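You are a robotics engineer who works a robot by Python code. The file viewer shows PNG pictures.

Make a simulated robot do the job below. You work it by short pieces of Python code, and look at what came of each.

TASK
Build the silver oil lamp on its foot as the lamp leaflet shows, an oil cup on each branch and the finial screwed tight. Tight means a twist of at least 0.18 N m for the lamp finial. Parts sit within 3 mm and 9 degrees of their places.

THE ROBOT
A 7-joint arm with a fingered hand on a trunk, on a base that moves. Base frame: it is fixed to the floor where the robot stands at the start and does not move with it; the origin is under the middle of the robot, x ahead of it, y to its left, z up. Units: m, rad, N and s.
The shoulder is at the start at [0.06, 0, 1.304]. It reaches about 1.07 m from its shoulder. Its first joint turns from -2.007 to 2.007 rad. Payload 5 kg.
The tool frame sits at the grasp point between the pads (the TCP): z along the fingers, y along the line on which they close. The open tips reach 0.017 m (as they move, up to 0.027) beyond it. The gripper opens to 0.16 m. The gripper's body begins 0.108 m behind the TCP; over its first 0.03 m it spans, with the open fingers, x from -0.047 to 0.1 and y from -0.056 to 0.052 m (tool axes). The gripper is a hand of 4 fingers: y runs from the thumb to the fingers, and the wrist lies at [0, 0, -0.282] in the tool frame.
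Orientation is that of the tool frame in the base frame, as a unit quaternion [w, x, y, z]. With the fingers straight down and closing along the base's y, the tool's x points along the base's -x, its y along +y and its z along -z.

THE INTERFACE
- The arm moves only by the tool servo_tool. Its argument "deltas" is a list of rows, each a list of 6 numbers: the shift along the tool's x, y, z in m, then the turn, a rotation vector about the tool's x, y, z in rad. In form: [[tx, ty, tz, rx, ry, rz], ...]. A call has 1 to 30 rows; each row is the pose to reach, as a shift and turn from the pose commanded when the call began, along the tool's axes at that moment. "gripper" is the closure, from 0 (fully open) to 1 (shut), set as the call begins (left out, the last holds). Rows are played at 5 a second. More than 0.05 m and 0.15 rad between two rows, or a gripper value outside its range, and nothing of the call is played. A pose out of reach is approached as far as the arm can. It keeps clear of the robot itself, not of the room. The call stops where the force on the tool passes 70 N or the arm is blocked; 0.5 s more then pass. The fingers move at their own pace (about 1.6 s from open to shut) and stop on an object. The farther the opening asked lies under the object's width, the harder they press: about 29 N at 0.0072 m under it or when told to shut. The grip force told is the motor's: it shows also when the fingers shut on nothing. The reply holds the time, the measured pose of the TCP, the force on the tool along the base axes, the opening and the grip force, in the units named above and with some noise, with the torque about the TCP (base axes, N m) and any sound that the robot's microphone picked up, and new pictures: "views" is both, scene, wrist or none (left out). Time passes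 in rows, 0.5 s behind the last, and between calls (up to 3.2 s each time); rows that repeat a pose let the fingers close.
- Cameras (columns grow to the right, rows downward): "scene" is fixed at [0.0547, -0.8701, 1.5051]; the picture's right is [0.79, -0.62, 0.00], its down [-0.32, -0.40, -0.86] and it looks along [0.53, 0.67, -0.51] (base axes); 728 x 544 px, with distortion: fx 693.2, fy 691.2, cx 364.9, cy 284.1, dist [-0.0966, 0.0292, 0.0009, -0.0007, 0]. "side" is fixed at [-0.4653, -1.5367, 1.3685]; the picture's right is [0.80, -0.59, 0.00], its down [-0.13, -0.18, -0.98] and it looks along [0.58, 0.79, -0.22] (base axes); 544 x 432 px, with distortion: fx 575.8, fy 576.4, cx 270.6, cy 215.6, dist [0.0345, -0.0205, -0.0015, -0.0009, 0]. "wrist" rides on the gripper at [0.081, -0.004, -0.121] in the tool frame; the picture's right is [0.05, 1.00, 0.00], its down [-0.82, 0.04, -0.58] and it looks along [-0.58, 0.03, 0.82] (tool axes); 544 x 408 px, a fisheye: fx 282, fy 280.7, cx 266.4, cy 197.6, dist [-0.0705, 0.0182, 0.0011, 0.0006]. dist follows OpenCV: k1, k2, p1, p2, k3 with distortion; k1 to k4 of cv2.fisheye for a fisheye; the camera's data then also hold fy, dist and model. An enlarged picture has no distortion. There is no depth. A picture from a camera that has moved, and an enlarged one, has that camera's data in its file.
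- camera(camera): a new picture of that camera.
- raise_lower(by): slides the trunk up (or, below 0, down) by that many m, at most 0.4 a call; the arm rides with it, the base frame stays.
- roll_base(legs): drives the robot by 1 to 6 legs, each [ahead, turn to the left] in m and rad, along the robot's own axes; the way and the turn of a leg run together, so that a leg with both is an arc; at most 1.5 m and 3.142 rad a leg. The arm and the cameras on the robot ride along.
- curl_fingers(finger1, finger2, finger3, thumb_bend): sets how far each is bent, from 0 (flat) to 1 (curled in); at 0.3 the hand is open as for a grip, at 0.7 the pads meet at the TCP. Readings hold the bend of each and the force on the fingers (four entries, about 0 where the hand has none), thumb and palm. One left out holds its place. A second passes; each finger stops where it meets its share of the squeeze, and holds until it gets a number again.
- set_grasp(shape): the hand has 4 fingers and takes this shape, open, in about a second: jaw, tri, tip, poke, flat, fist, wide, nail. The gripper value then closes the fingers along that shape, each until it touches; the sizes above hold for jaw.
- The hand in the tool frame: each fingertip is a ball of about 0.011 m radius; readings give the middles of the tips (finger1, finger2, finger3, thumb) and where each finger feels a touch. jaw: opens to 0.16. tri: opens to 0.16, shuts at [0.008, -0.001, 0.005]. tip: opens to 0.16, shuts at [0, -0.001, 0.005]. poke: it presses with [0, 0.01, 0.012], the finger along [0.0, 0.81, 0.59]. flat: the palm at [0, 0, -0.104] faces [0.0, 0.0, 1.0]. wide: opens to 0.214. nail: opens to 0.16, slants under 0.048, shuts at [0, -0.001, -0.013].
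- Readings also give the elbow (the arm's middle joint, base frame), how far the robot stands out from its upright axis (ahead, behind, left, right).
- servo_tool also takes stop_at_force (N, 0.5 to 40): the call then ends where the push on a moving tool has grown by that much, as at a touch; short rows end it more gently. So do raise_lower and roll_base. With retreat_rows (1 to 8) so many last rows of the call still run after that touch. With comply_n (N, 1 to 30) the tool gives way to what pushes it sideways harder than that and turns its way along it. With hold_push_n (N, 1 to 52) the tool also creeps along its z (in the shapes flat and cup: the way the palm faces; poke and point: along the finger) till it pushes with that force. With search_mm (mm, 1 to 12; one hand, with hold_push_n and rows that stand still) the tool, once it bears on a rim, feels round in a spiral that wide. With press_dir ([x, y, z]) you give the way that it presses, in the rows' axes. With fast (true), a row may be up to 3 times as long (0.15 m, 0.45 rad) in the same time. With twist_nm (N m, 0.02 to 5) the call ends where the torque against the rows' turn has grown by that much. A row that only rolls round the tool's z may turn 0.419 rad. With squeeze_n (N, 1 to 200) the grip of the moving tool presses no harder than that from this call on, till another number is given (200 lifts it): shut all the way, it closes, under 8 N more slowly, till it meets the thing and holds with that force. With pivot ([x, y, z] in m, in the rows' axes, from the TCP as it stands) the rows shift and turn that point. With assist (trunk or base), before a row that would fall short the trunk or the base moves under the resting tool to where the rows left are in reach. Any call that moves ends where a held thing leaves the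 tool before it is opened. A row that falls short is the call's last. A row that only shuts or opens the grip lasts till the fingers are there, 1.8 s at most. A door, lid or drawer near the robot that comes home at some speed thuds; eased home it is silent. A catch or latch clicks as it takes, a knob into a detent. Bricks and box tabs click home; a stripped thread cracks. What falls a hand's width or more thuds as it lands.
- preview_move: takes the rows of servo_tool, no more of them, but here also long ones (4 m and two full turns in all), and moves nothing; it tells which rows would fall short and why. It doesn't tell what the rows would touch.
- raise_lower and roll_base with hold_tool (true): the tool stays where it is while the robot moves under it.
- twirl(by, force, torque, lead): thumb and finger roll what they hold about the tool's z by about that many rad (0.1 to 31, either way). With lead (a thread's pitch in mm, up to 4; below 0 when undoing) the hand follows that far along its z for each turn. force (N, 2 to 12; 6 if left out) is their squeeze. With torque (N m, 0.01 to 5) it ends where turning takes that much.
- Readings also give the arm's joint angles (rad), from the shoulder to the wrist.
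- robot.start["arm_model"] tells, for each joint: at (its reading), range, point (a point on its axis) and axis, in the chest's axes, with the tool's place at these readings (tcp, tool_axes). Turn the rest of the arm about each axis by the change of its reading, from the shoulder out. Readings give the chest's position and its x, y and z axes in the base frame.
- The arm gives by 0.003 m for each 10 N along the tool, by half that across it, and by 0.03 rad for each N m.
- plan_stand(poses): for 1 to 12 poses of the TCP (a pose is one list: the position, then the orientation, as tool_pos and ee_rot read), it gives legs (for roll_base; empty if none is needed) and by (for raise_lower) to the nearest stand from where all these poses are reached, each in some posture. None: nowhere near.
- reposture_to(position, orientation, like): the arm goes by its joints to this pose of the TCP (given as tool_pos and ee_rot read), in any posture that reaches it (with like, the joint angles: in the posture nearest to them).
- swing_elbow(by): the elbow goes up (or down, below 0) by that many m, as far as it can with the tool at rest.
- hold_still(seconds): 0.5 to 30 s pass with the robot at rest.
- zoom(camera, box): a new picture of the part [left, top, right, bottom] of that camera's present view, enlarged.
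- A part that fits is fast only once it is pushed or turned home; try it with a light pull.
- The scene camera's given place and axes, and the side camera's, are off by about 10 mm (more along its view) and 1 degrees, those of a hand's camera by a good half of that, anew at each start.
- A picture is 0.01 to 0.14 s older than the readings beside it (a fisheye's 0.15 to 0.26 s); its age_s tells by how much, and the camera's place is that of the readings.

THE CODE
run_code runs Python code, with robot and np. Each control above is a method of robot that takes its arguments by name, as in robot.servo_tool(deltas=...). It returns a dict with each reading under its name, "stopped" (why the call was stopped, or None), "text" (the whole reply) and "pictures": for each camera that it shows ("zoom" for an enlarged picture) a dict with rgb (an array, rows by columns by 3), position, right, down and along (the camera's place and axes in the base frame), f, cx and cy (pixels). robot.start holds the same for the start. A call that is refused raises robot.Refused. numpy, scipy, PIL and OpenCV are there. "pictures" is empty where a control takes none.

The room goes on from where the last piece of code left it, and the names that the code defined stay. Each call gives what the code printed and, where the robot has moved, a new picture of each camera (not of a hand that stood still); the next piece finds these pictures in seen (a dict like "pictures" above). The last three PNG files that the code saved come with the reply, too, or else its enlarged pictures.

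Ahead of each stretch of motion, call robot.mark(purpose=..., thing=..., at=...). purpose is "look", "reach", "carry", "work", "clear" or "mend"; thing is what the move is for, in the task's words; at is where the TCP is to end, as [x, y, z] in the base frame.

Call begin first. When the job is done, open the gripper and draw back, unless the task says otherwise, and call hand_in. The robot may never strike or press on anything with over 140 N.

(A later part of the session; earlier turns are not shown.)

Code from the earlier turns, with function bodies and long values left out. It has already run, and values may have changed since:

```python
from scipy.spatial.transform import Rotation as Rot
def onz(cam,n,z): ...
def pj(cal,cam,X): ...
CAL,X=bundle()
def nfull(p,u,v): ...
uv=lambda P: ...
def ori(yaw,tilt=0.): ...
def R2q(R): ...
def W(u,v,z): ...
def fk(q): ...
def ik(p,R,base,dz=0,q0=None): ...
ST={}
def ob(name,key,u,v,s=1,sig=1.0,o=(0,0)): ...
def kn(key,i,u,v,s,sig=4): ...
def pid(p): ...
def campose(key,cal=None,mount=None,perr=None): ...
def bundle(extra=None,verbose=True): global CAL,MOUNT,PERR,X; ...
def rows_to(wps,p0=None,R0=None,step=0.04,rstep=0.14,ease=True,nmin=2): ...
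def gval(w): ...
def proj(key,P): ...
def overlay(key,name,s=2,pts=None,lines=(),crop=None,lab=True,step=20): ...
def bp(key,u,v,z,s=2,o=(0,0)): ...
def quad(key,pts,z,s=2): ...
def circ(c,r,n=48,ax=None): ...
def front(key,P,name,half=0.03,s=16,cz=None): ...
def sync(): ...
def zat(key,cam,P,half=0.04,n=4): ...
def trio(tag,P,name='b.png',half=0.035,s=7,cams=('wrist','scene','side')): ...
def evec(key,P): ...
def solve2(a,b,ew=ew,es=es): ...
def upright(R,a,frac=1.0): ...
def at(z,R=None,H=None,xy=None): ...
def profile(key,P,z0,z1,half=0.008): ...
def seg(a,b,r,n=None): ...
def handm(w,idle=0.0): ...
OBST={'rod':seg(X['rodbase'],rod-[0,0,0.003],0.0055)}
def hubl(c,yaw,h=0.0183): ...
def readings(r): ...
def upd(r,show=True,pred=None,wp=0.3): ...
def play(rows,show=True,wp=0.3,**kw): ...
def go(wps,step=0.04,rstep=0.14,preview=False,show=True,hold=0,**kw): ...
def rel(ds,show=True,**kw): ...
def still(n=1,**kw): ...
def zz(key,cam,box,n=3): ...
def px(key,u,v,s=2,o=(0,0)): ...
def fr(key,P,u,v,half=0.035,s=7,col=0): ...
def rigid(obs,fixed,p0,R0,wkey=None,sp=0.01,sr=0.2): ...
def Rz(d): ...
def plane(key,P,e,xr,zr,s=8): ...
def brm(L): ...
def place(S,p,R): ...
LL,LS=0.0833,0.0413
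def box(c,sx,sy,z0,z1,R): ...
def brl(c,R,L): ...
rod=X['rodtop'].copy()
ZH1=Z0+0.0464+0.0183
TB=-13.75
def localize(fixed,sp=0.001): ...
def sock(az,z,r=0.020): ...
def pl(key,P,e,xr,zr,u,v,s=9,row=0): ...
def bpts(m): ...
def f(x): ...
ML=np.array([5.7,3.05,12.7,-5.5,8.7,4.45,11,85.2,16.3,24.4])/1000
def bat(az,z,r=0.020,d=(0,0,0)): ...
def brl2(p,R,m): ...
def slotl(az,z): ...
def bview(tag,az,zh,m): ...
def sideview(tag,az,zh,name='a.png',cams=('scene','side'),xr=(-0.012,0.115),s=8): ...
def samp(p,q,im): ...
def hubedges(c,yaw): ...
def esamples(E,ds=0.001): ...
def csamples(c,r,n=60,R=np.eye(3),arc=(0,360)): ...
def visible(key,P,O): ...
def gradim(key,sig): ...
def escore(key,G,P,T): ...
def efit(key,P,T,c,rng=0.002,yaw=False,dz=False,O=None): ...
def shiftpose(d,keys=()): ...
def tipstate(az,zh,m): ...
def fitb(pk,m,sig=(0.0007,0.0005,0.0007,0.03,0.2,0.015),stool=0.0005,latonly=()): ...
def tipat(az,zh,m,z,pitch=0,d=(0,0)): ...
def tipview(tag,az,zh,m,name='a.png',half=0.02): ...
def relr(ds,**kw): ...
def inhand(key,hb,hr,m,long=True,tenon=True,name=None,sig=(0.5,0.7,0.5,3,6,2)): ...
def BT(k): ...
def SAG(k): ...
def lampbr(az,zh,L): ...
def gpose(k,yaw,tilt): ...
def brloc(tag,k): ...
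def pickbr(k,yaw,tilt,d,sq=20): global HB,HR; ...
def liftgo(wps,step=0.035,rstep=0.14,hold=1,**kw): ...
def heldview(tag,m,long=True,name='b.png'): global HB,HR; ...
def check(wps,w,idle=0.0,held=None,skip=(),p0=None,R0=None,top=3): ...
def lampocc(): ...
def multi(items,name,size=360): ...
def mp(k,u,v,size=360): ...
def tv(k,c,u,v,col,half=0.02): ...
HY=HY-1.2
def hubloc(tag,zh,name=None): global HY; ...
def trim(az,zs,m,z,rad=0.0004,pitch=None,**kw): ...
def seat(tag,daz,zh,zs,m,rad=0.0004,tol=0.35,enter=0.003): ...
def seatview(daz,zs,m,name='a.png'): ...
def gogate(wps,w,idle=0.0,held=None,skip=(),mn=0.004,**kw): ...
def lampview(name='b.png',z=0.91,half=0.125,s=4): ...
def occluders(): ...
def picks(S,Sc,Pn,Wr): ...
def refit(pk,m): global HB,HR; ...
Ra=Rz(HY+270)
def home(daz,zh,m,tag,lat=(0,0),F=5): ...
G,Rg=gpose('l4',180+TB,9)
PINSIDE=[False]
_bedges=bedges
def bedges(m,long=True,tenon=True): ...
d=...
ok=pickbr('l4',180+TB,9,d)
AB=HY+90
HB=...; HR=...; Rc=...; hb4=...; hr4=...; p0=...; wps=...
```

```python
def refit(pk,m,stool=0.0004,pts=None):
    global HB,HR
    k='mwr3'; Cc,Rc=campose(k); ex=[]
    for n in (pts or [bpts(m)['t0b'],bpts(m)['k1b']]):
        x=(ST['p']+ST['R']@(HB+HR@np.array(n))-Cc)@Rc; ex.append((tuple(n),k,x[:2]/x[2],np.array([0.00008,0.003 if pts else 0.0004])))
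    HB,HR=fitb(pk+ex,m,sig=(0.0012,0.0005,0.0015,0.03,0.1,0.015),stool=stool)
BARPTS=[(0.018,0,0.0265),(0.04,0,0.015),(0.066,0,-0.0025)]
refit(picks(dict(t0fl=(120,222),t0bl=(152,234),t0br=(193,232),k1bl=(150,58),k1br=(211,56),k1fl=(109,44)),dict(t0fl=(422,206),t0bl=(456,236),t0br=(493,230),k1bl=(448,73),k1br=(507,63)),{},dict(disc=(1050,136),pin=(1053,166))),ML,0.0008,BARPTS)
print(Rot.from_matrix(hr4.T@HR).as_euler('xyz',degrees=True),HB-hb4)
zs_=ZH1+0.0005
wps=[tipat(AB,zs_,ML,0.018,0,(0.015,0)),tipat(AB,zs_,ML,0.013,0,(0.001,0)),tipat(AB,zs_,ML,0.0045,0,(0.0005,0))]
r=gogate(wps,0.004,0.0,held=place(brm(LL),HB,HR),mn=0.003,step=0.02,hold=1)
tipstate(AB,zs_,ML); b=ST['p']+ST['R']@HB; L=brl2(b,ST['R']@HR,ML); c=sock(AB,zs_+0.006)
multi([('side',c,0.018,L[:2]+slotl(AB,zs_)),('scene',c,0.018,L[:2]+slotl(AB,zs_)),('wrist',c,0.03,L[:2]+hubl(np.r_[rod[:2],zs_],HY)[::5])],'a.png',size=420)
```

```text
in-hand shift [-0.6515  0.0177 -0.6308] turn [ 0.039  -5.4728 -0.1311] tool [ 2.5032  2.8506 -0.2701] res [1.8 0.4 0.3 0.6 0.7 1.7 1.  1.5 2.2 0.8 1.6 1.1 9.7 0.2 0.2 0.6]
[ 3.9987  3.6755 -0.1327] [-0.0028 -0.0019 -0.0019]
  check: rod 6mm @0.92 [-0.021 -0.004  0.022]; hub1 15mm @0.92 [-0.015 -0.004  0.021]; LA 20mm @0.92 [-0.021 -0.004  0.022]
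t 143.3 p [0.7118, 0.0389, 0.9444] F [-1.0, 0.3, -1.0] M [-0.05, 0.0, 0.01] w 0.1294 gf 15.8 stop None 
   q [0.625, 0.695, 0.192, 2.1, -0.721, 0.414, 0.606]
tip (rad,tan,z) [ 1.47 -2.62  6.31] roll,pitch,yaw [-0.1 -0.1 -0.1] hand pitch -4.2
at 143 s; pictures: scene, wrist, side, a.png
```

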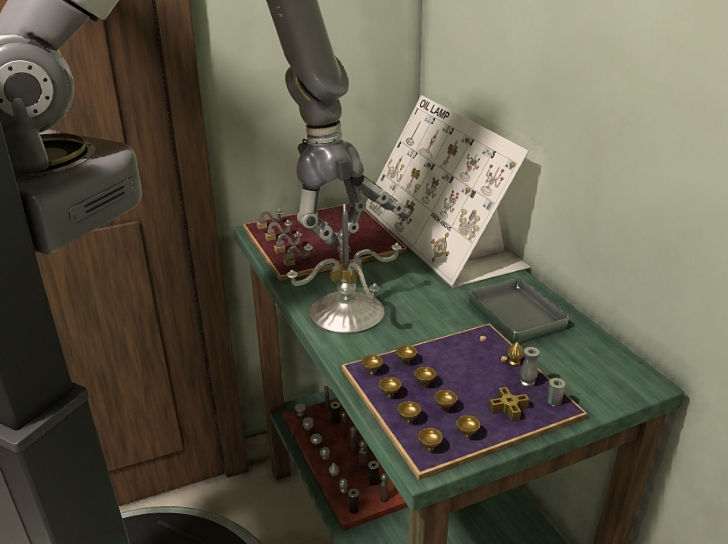

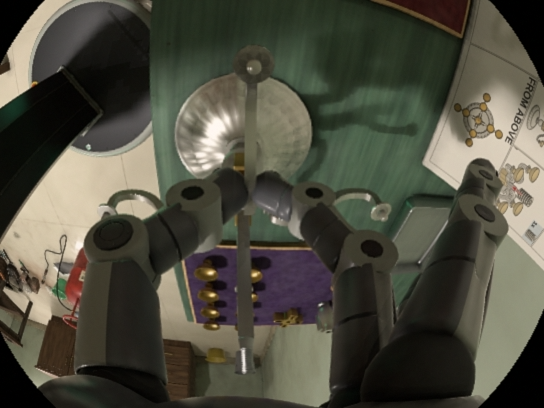

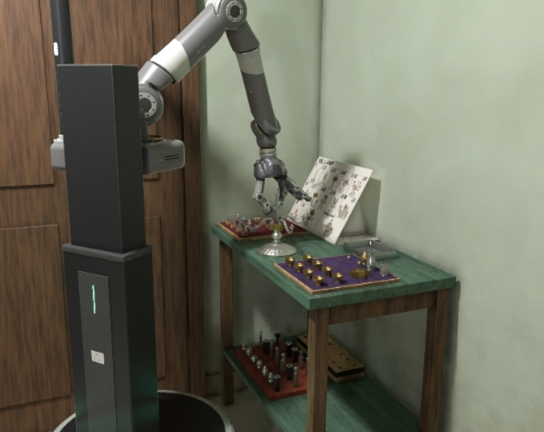

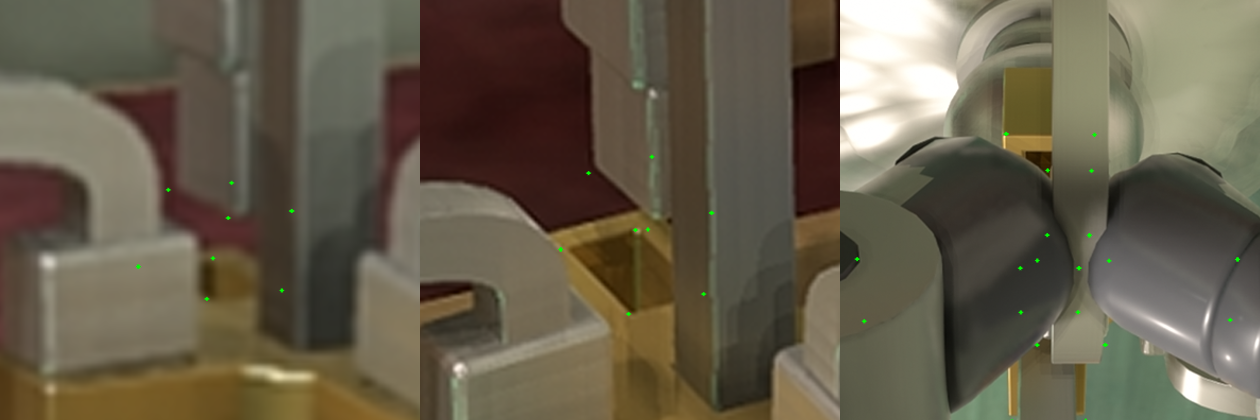

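```python
def footedges(r,z): return csamples(np.r_[rod[:2],z],r,200)
def footfit(key,r,z,rng=0.003):
    return efit(key,*footedges(r,z),np.r_[rod[:2],z],rng=rng,O=np.vstack([occluders(),place(brm(LL),ST['p']+ST['R']@HB,ST['R']@HR)]))
zat('wf','wrist',np.r_[rod[:2],0.81],0.075,n=2)
best=max([(footfit('wf',r,z,0.0016)[2][0],r,z) for r in np.arange(0.064,0.073,0.001) for z in (0.806,0.809)]); print(best); FR,FZ=best[1:]
FREF=footfit('wf',FR,FZ)[0]+np.array([0.0002,0,0]); print(FREF*1000)
def footloc(tag,zh=None):
    zat('wf','wrist',np.r_[rod[:2],0.81],0.075,n=2); d,_,qq=footfit('wf',FR,FZ,0.004); d=d-FREF; print('  foot seen at',(d*1000).round(2),'q %.1f n %d'%qq); shiftpose(d)
footloc('')
HB=HB+ST['R'].T@np.array([0,0,0.0005])
trim(AB,zs_,ML,0.003); footloc(''); t=tipstate(AB,zs_,ML)
def bB():
    b=ST['p']+ST['R']@HB; L=brl2(b,ST['R']@HR,ML); c=sock(AB,zs_+0.004)
    multi([('side',c,0.016,L[:2]+slotl(AB,zs_)),('scene',c,0.016,L[:2]+slotl(AB,zs_)),('wrist',c,0.025,L[:1]+hubl(np.r_[rod[:2],zs_],HY)[::5])],'a.png',size=420)
bB()
```

```text
(np.float64(2.672383564062974), np.float64(0.068), 0.806)
[1.9461 0.9348 0.    ]
  foot seen at [-0.2   0.01  0.  ] q 2.2 n 132
t 144.2 p [0.7081, 0.039, 0.9416] F [0.1, -0.2, -0.7] M [-0.02, -0.01, 0.01] w 0.1294 gf 16.0 stop None 
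   vs commanded [-1.179   1.0247  0.4964] [ 0.0007 -0.0009  0.0001]
  foot seen at [-0.11  0.3   0.  ] q 2.2 n 131
tip (rad,tan,z) [0.56 0.48 3.23] roll,pitch,yaw [-0.1 -0.2 -0.1] hand pitch -4.1
at 144 s; pictures: scene, wrist, side, a.png
```

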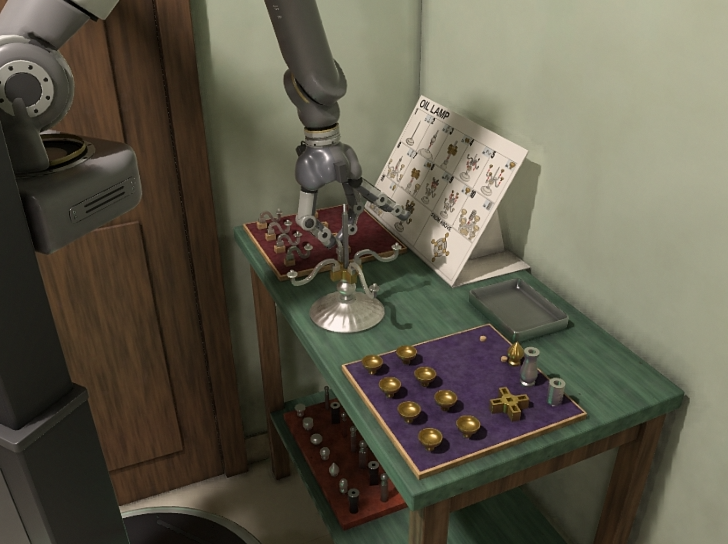

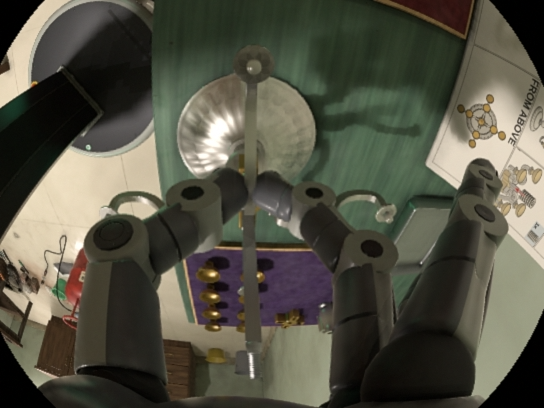

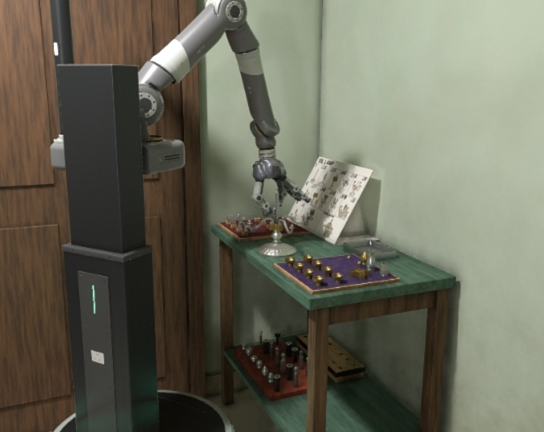

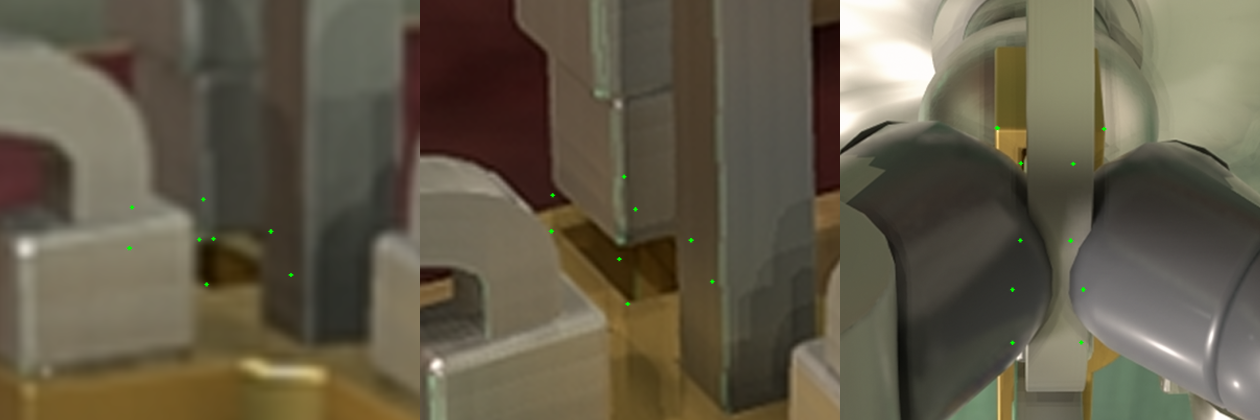

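```python
Ra=Rz(AB)
r=rel([Ra@np.array([x,y,-z])/1000 for x,y,z in [(-0.7,-0.45,0.7),(-0.7,-0.45,1.6),(-0.7,-0.45,2.5),(-0.7,-0.45,2.5)]])
footloc(''); t=tipstate(AB,zs_,ML); bB()
```

```text
t 145.1 p [0.7096, 0.0385, 0.9384] F [-0.1, 0.4, -1.3] M [-0.04, 0.0, 0.01] w 0.1294 gf 15.9 stop None 
   vs commanded [ 0.7273  1.0888 -0.7995] [-0.0003 -0.      0.0009]
  foot seen at [1.62 0.88 0.  ] q 2.6 n 131
tip (rad,tan,z) [-0.7   1.19  0.34] roll,pitch,yaw [-0.1 -0.2 -0.1] hand pitch -4.1
at 145 s; pictures: scene, wrist, side, a.png
```

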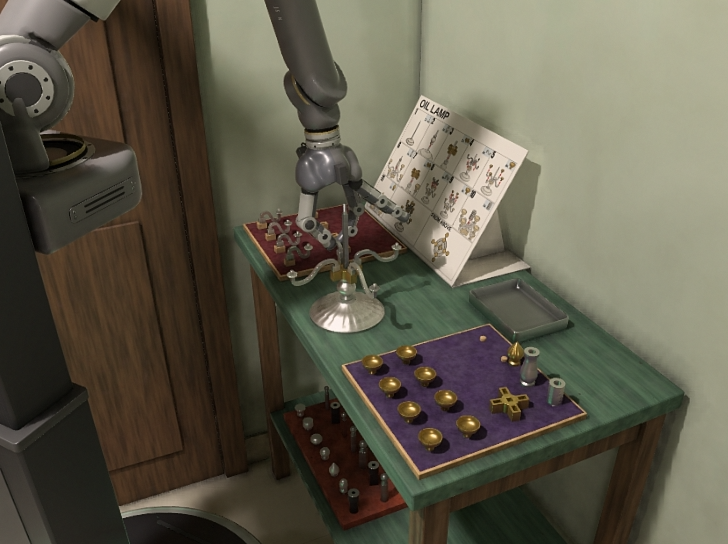

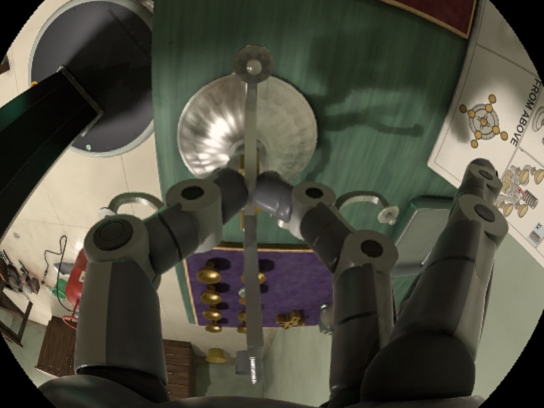

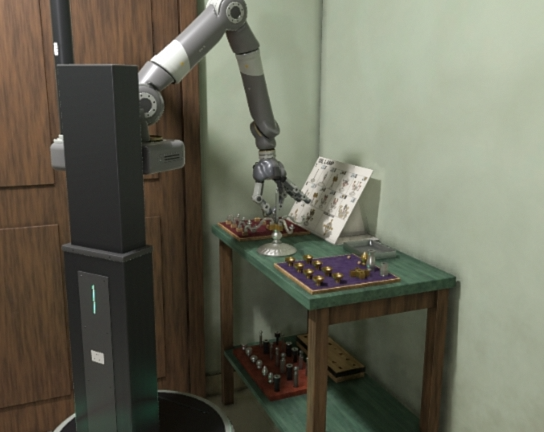

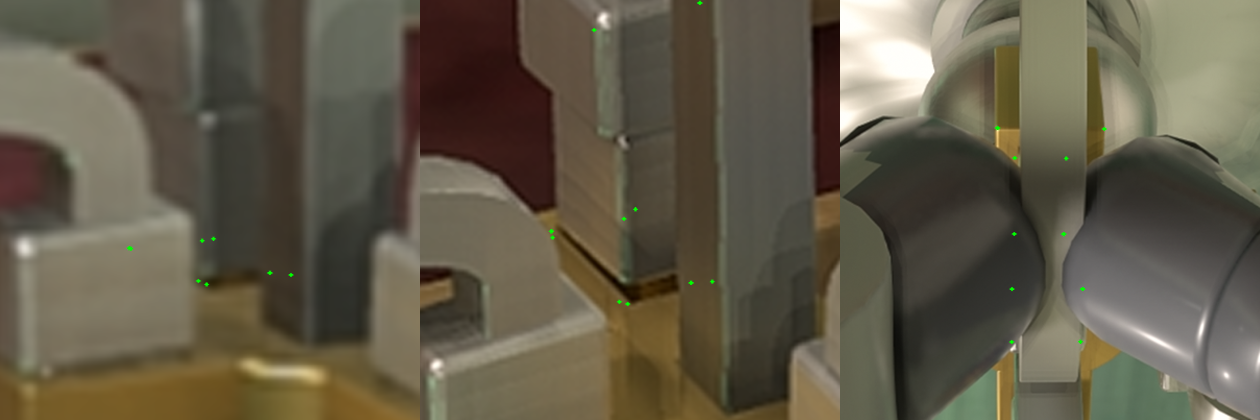

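```python
r=rel([Ra@np.array([x,y,-z])/1000 for x,y,z in [(0.2,-0.3,0.6),(0.3,-0.7,1.2),(0.3,-1.0,1.8),(0.3,-0.8,2.8),(0.3,-0.7,3.8)]],stop_at_force=2.5)
footloc(''); t=tipstate(AB,zs_,ML); bB()
```

```text
t 146.5 p [0.7089, 0.0386, 0.9339] F [-0.5, -0.2, -0.3] M [-0.05, 0.0, 0.0] w 0.1294 gf 16.3 stop None 
   vs commanded [ 0.8584  1.4052 -0.2154] [-0.0004  0.0001 -0.0003]
  foot seen at [-0.23  0.38  0.  ] q 2.3 n 129
tip (rad,tan,z) [ 0.02 -0.1  -3.56] roll,pitch,yaw [-0.1 -0.1 -0.1] hand pitch -4.1
at 147 s; pictures: scene, wrist, side, a.png
```

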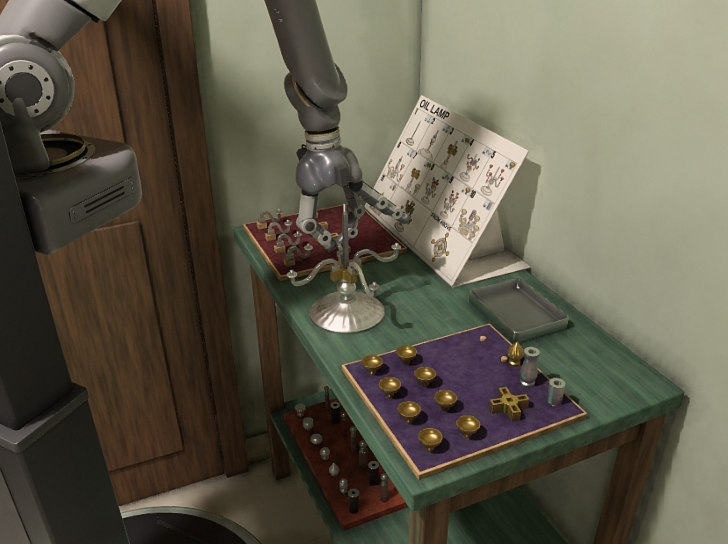

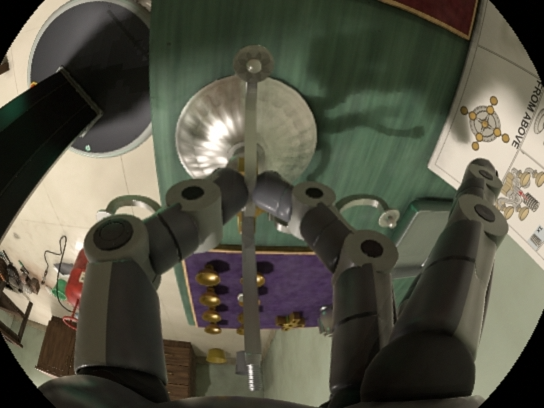

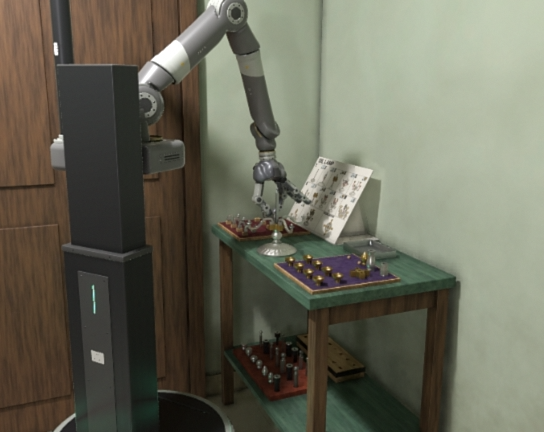

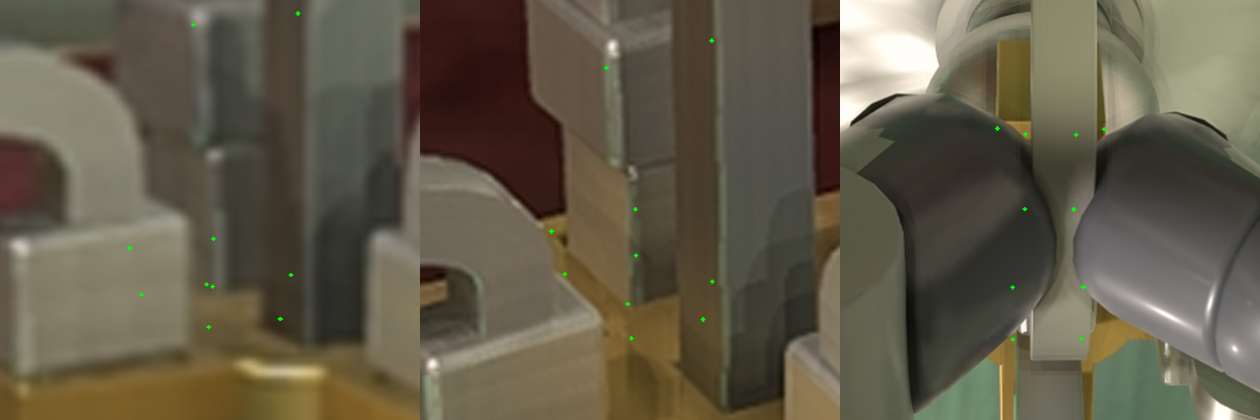

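```python
r=rel([[0,0,-z/1000] for z in (2,4,6,8,10,12,14,15)],stop_at_force=5); footloc(''); t=tipstate(AB,ZH1,ML); print(ST['R'].T@(rod-ST['p']))
PINSIDE[0]=False
OBST['LB']=lampbr(HY+90,ZH1-0.001,LL)
def cupm(c): return np.vstack([np.c_[circ(c+[0,0,-0.003],0.014,14),np.full(15,0.003)],np.c_[circ(c+[0,0,-0.009],0.009,10),np.full(11,0.004)],seg(c+[0,0,-0.012],c+[0,0,-0.017],0.006)])
for i in range(1,9): OBST['c%d'%i]=cupm(X['c%d'%i])
OBST['hubB']=np.vstack([place(seg((-0.023,0,-0.009),(0.023,0,-0.009),0.0095),X['hubB'],Rz(63.2+a)) for a in (0,90)])
CPIN=np.array([0,-0.0012,0.005])
def cuppose(k,yaw=301): R=ori(yaw); return X[k]+[0,0,-0.0025]-R@CPIN,R
G,Rg=cuppose('c2'); p0=ST['p'].copy(); Rc=ST['R'].copy(); Ra=Rz(AB)
wps=[(p0+Ra[:,0]*0.003+[0,0,0.03],Rc),(p0+[0.01,0.015,0.09],Rc),(np.array([0.73,0.02,1.065]),ori(268,2)),(np.array([0.715,-0.08,1.055]),ori(282,0)),(G+[0.008,0.015,0.12],ori(298)),(G+[0,0,0.05],Rg),(G+[0,0,0.025],Rg)]
if t[2]<-11.5 and check(wps,0.026,0.0,top=4)>0.005:
    robot.mark(purpose='clear',thing='fourth long branch',at=[float(a) for a in wps[0][0]])
    r=still(1,gripper=gval(0.028))
    robot.mark(purpose='reach',thing='first oil cup (leaflet step 5)',at=[float(a) for a in G])
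    r=gogate(wps,0.028,step=0.045,rstep=0.149,hold=1); lampview()
```

```text
t 148.4 p [0.7102, 0.0388, 0.9256] F [-0.6, -1.1, -0.4] M [-0.01, 0.01, 0.0] w 0.1285 gf 17.1 stop stopped in row 7: the force on the tool changed by as much as was asked; the commanded pose now lies on the row's line, as far along as the tool got 
  foot seen at [-0.1   0.78  0.  ] q 2.5 n 119
tip (rad,tan,z) [  0.51  -1.12 -10.97] roll,pitch,yaw [-0.1 -0.1 -0.1] hand pitch -4.2
[-0.0475  0.0029 -0.0961]
at 148 s; pictures: scene, wrist, side, 1074_zoom.png, 1075_zoom.png
```

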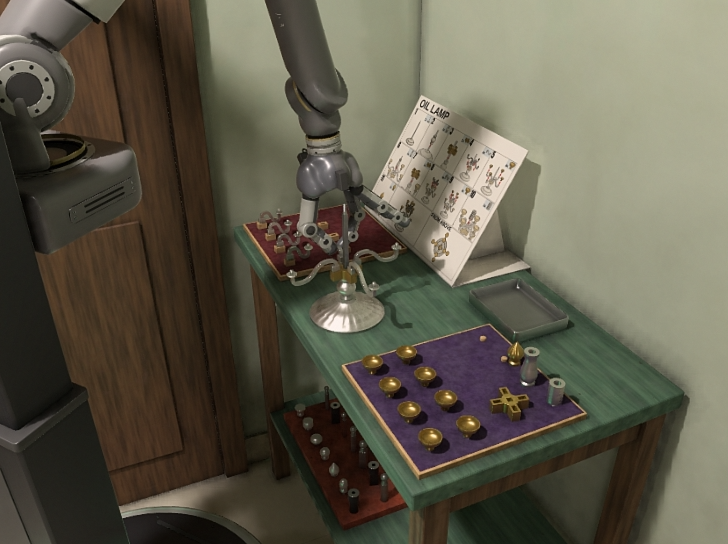

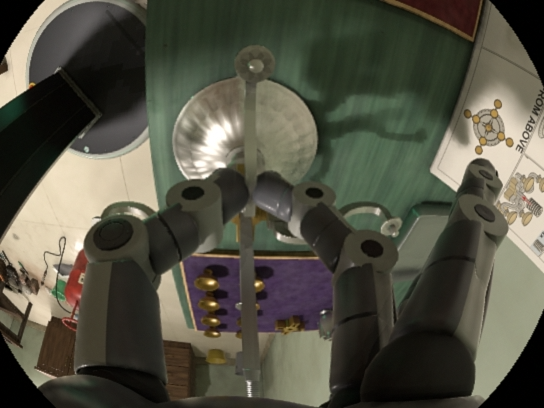

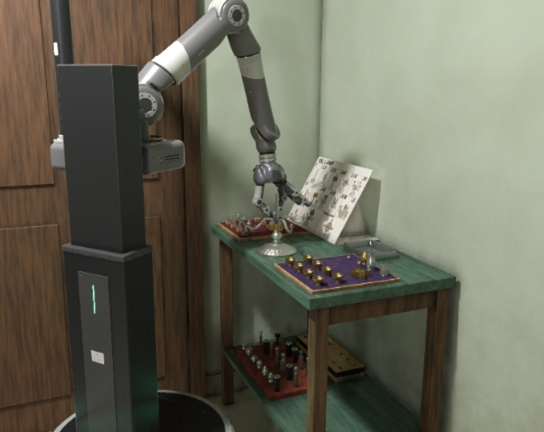

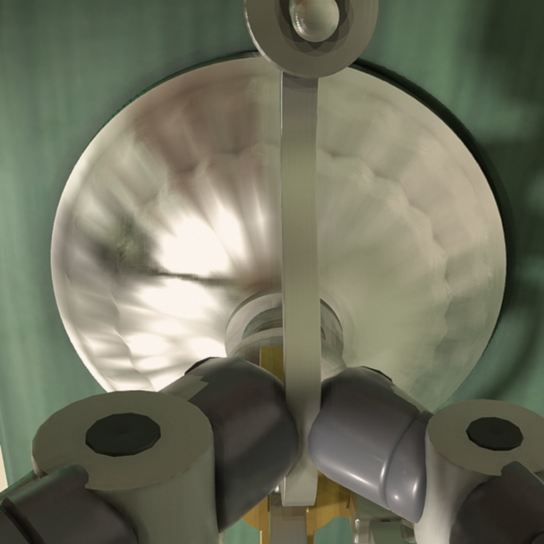

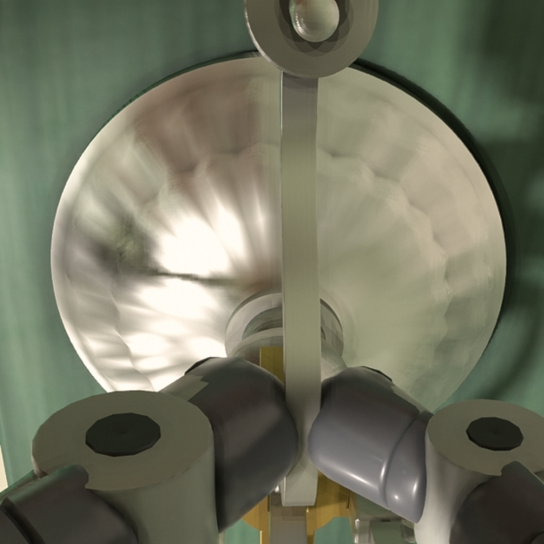

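```python
import inspect
bB(); lampview('b.png'); tipstate(AB,zs_,ML)
```

```text
tip (rad,tan,z) [  0.51  -1.12 -11.47] roll,pitch,yaw [-0.1 -0.1 -0.1] hand pitch -4.2
at 148 s; pictures: a.png, b.png
```

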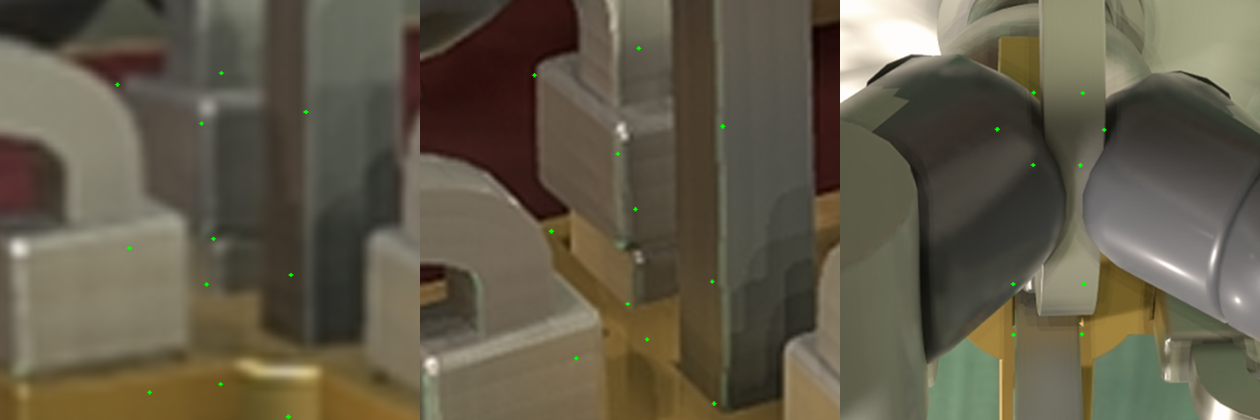

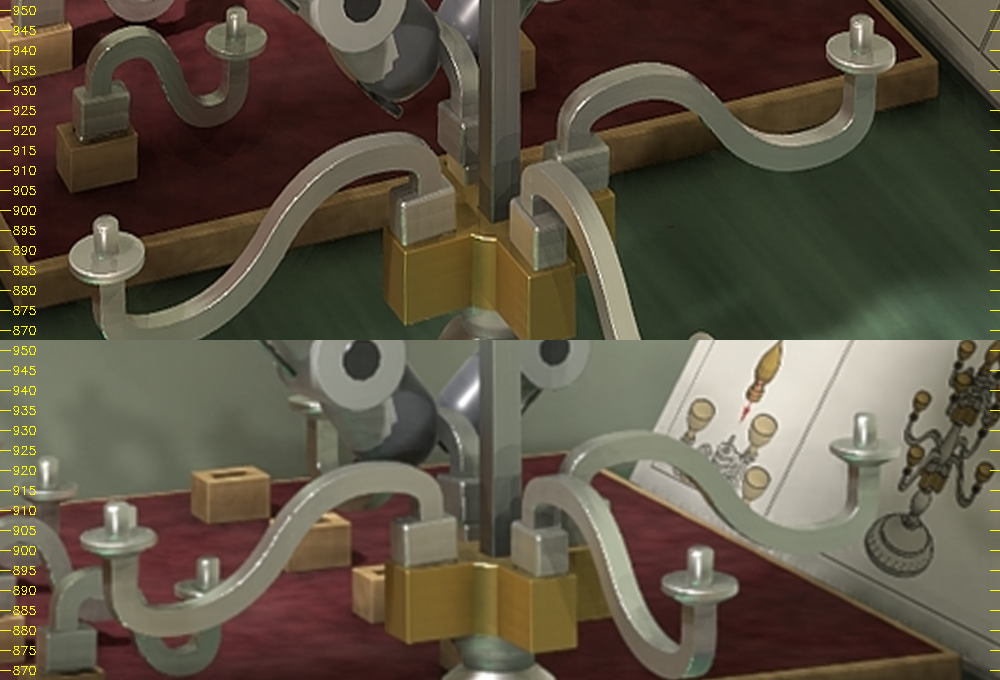

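```python
robot.mark(purpose='carry',thing='long branch',at=[0.7095,0.038,0.9225])
c=Rz(AB)@np.array([0,0.0007,0])
r=rel([c*0.6+[0,0,-0.0014],c+[0,0,-0.0026],c+[0,0,-0.0035],c+[0,0,-0.0035]],stop_at_force=7)
tipstate(AB,zs_,ML); bB()
```

```text
t 149.3 p [0.7102, 0.0395, 0.9249] F [0.3, -0.3, 5.5] M [-0.07, 0.04, 0.02] w 0.1284 gf 18.4 stop None 
   vs commanded [0.5759 1.5694 2.1048] [ 0.0004 -0.0009  0.    ]
tip (rad,tan,z) [  1.36  -0.6  -13.93] roll,pitch,yaw [-0.1 -0.1 -0.1] hand pitch -4.2
at 149 s; pictures: scene, wrist, side, a.png
```

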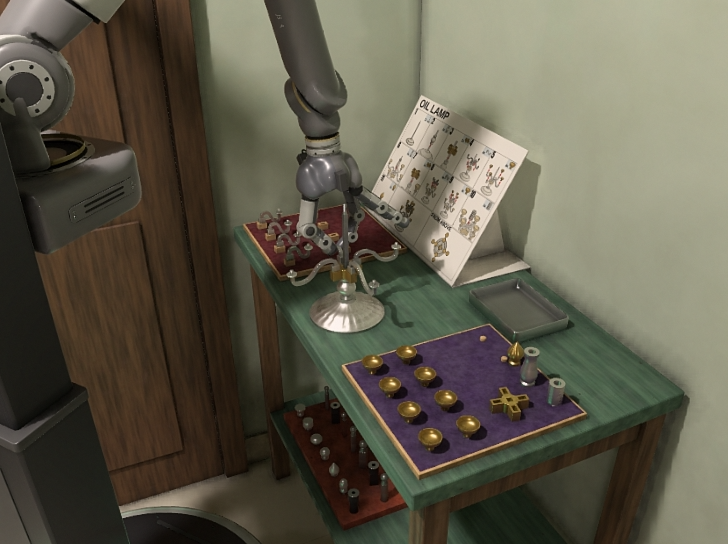

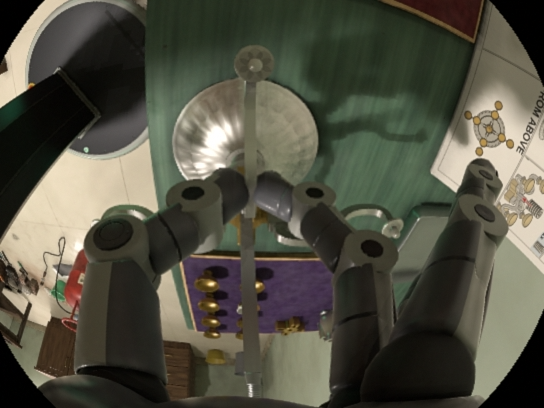

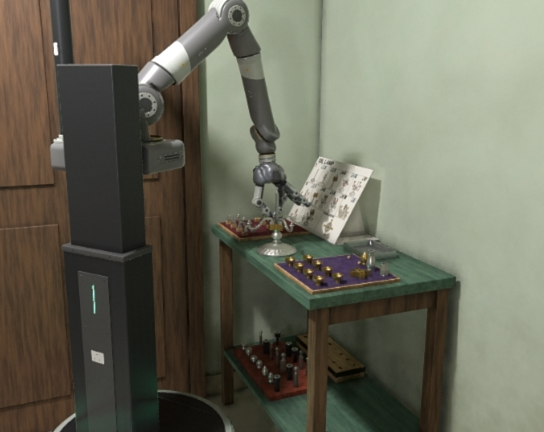

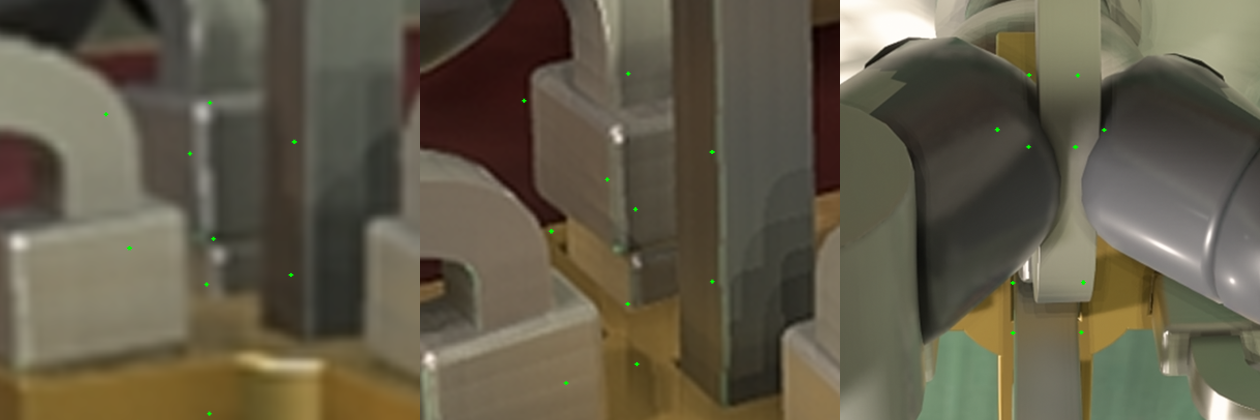

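```python
print(ML)
b=ST['p']+ST['R']@HB; Rb_=ST['R']@HR; L=brl2(b,Rb_,ML); pin=b+Rb_@np.array([ML[7],0,0.019]); c=sock(AB,zs_+0.008)
multi([('side',pin,0.02,L),('scene',pin,0.02,L),('wrist',pin,0.02,L)],'a.png',size=420)
multi([('side',c,0.025,[]),('scene',c,0.025,[])],'b.png',size=640)
r=robot.hold_still(seconds=0.5) if False else None
```

```text
[ 0.0057  0.003   0.0127 -0.0055  0.0087  0.0044  0.011   0.0855  0.0166  0.0247]
at 149 s; pictures: a.png, b.png
```

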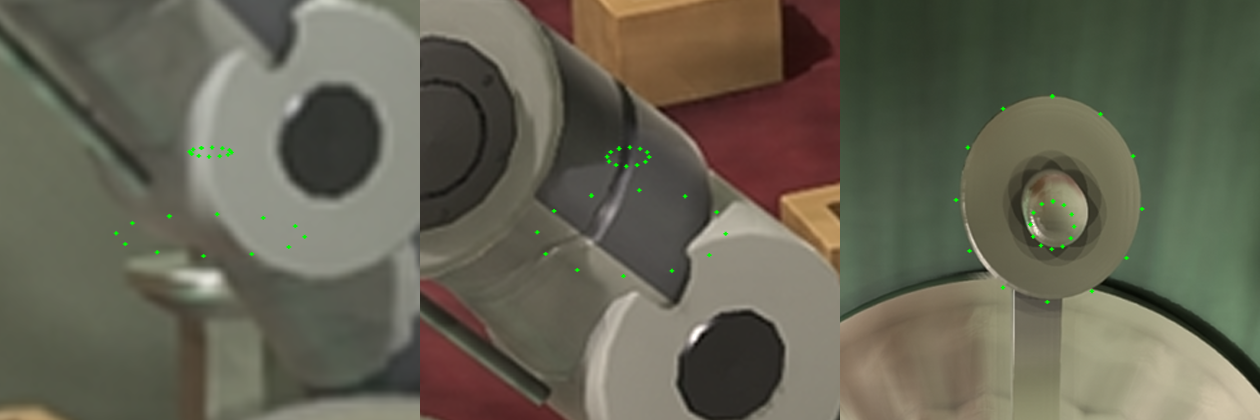

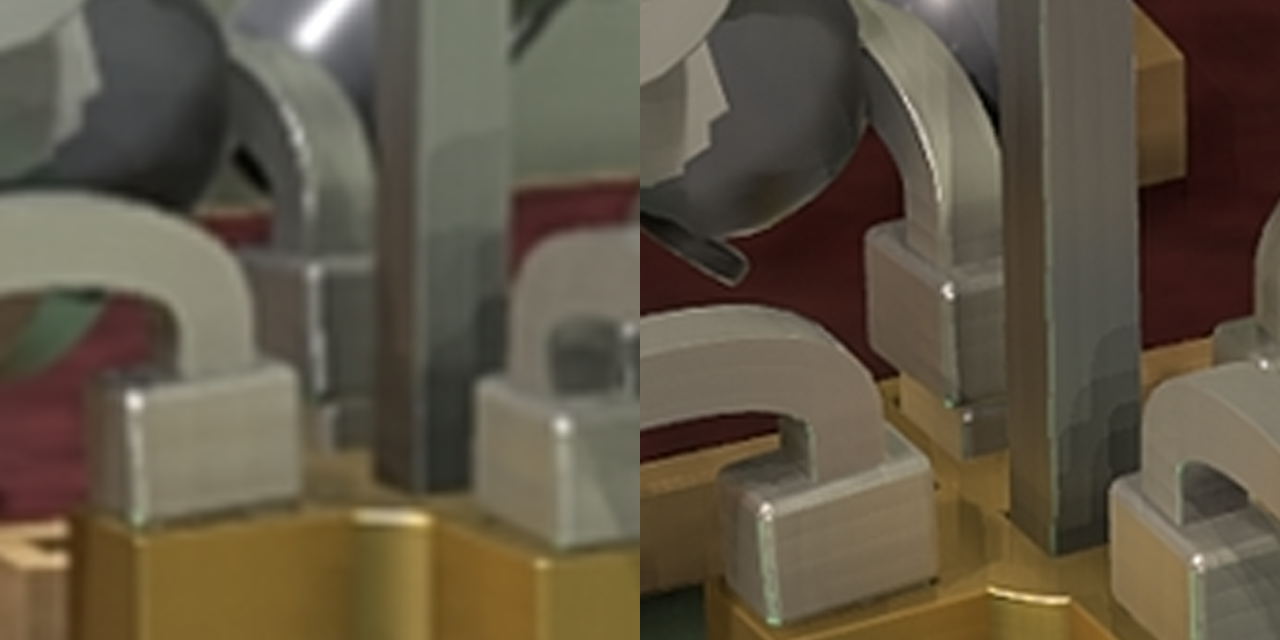

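```python
robot.mark(purpose='mend',thing='long branch',at=[0.7095,0.037,0.926])
Ra=Rz(AB)
r=rel([Ra@np.array([-0.0008,0,0.0012]),Ra@np.array([-0.0017,0,0.0017]),Ra@np.array([-0.0022,0,0.0017])])
tipstate(AB,zs_,ML)
def bB2():
    b=ST['p']+ST['R']@HB; Rb_=ST['R']@HR; L=brl2(b,Rb_,ML); pin=b+Rb_@np.array([ML[7],0,0.019]); c=sock(AB,zs_+0.008)
    multi([('side',pin,0.02,L),('side',c,0.025,[]),('scene',c,0.025,[])],'a.png',size=480)
bB2()
```

```text
t 150.4 p [0.7095, 0.0372, 0.9249] F [-0.1, 0.8, -0.2] M [0.0, 0.01, -0.01] w 0.1285 gf 17.5 stop None 
   vs commanded [-0.2458 -0.1889 -1.0423] [ 0.002   0.0013 -0.0015]
tip (rad,tan,z) [ -0.89  -0.4  -12.78] roll,pitch,yaw [-0.1 -0.2 -0.1] hand pitch -4.1
at 150 s; pictures: scene, wrist, side, a.png
```

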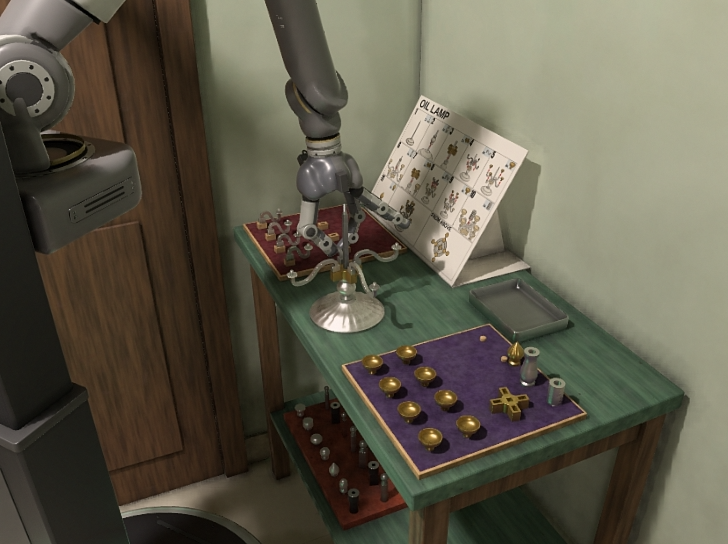

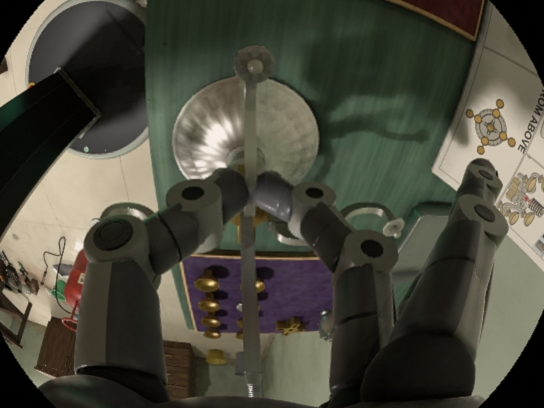

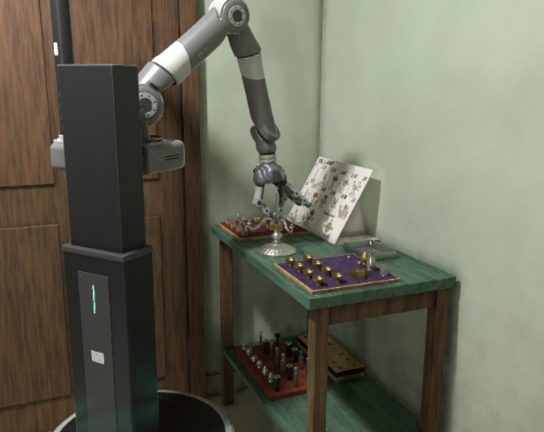

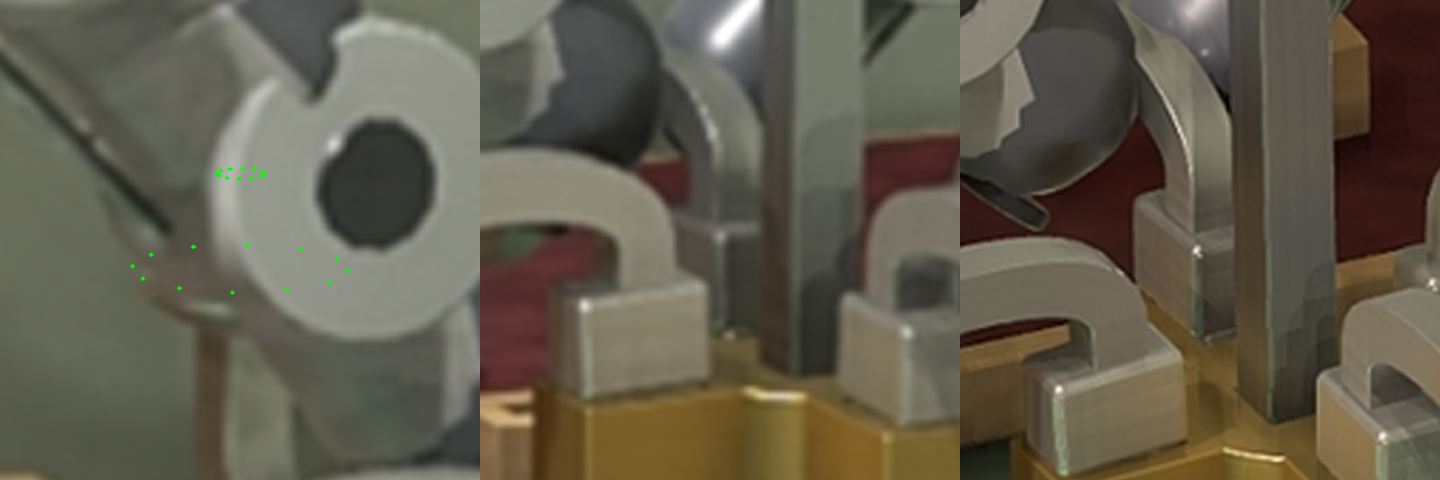

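```python
robot.mark(purpose='carry',thing='long branch',at=[0.7095,0.037,0.9238])
r=rel([Ra@np.array([-0.0002,0,-0.0007]),Ra@np.array([-0.0003,0,-0.0013])],stop_at_force=4)
tipstate(AB,zs_,ML)
robot.mark(purpose='clear',thing='long branch',at=[0.72,0.05,1.015])
r=still(1,gripper=gval(0.028))
bB2()
p0=ST['p'].copy(); R0=ST['R'].copy(); G,Rg=cuppose('c2'); print(G,X['c2'],CPIN)
print(wps)
```

```text
t 151.0 p [0.7093, 0.0361, 0.9244] F [0.3, 0.4, 2.4] M [-0.02, -0.04, 0.0] w 0.1284 gf 17.8 stop None 
   vs commanded [ 0.0191 -0.3275  0.2467] [-0.0002 -0.0011  0.0008]
tip (rad,tan,z) [ -1.35  -0.49 -13.96] roll,pitch,yaw [-0.1 -0.2 -0.1] hand pitch -4.1
t 152.2 p [0.7088, 0.0378, 0.9232] F [0.01, 0.33, 0.76] M [0.03, -0.05, 0.01] w 0.0289 gf 0.2 stop None 
   vs commanded [-0.537   0.6412 -0.5951] [-0.0009  0.001  -0.0015]
[ 0.6766 -0.1943  0.8372] [ 0.6756 -0.1949  0.8347] [ 0.     -0.0012  0.005 ]
[(array([0.7106, 0.0408, 0.9565]), array([[ 0.1704,  0.9838,  0.0552],
       [ 0.9826, -0.1655, -0.084 ],
       [-0.0735,  0.0686, -0.9949]])), (array([0.7201, 0.0529, 1.0165]), array([[ 0.1704,  0.9838,  0.0552],
       [ 0.9826, -0.1655, -0.084 ],
       [-0.0735,  0.0686, -0.9949]])), (array([0.73 , 0.02 , 1.065]), array([[ 0.0349,  0.9994, -0.0012],
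       [ 0.9988, -0.0349, -0.0349],
       [-0.0349,  0.    , -0.9994]])), (array([ 0.715, -0.08 ,  1.055]), array([[-0.2079,  0.9781,  0.    ],
       [ 0.9781,  0.2079, -0.    ],
       [-0.    , -0.    , -1.    ]])), (array([ 0.6846, -0.1793,  0.9572]), array([[-0.4695,  0.8829,  0.    ],
       [ 0.8829,  0.4695, -0.    ],
       [-0.    , -0.    , -1.    ]])), (array([ 0.6766, -0.1943,  0.8872]), array([[-0.515 ,  0.8572,  0.    ],
       [ 0.8572,  0.515 , -0.    ],
       [-0.    , -0.    , -1.    ]])), (array([ 0.6766, -0.1943,  0.8622]), array([[-0.515 ,  0.8572,  0.    ],
       [ 0.8572,  0.515 , -0.    ],
       [-0.    , -0.    , -1.    ]]))]
at 152 s; pictures: scene, wrist, side, a.png
```

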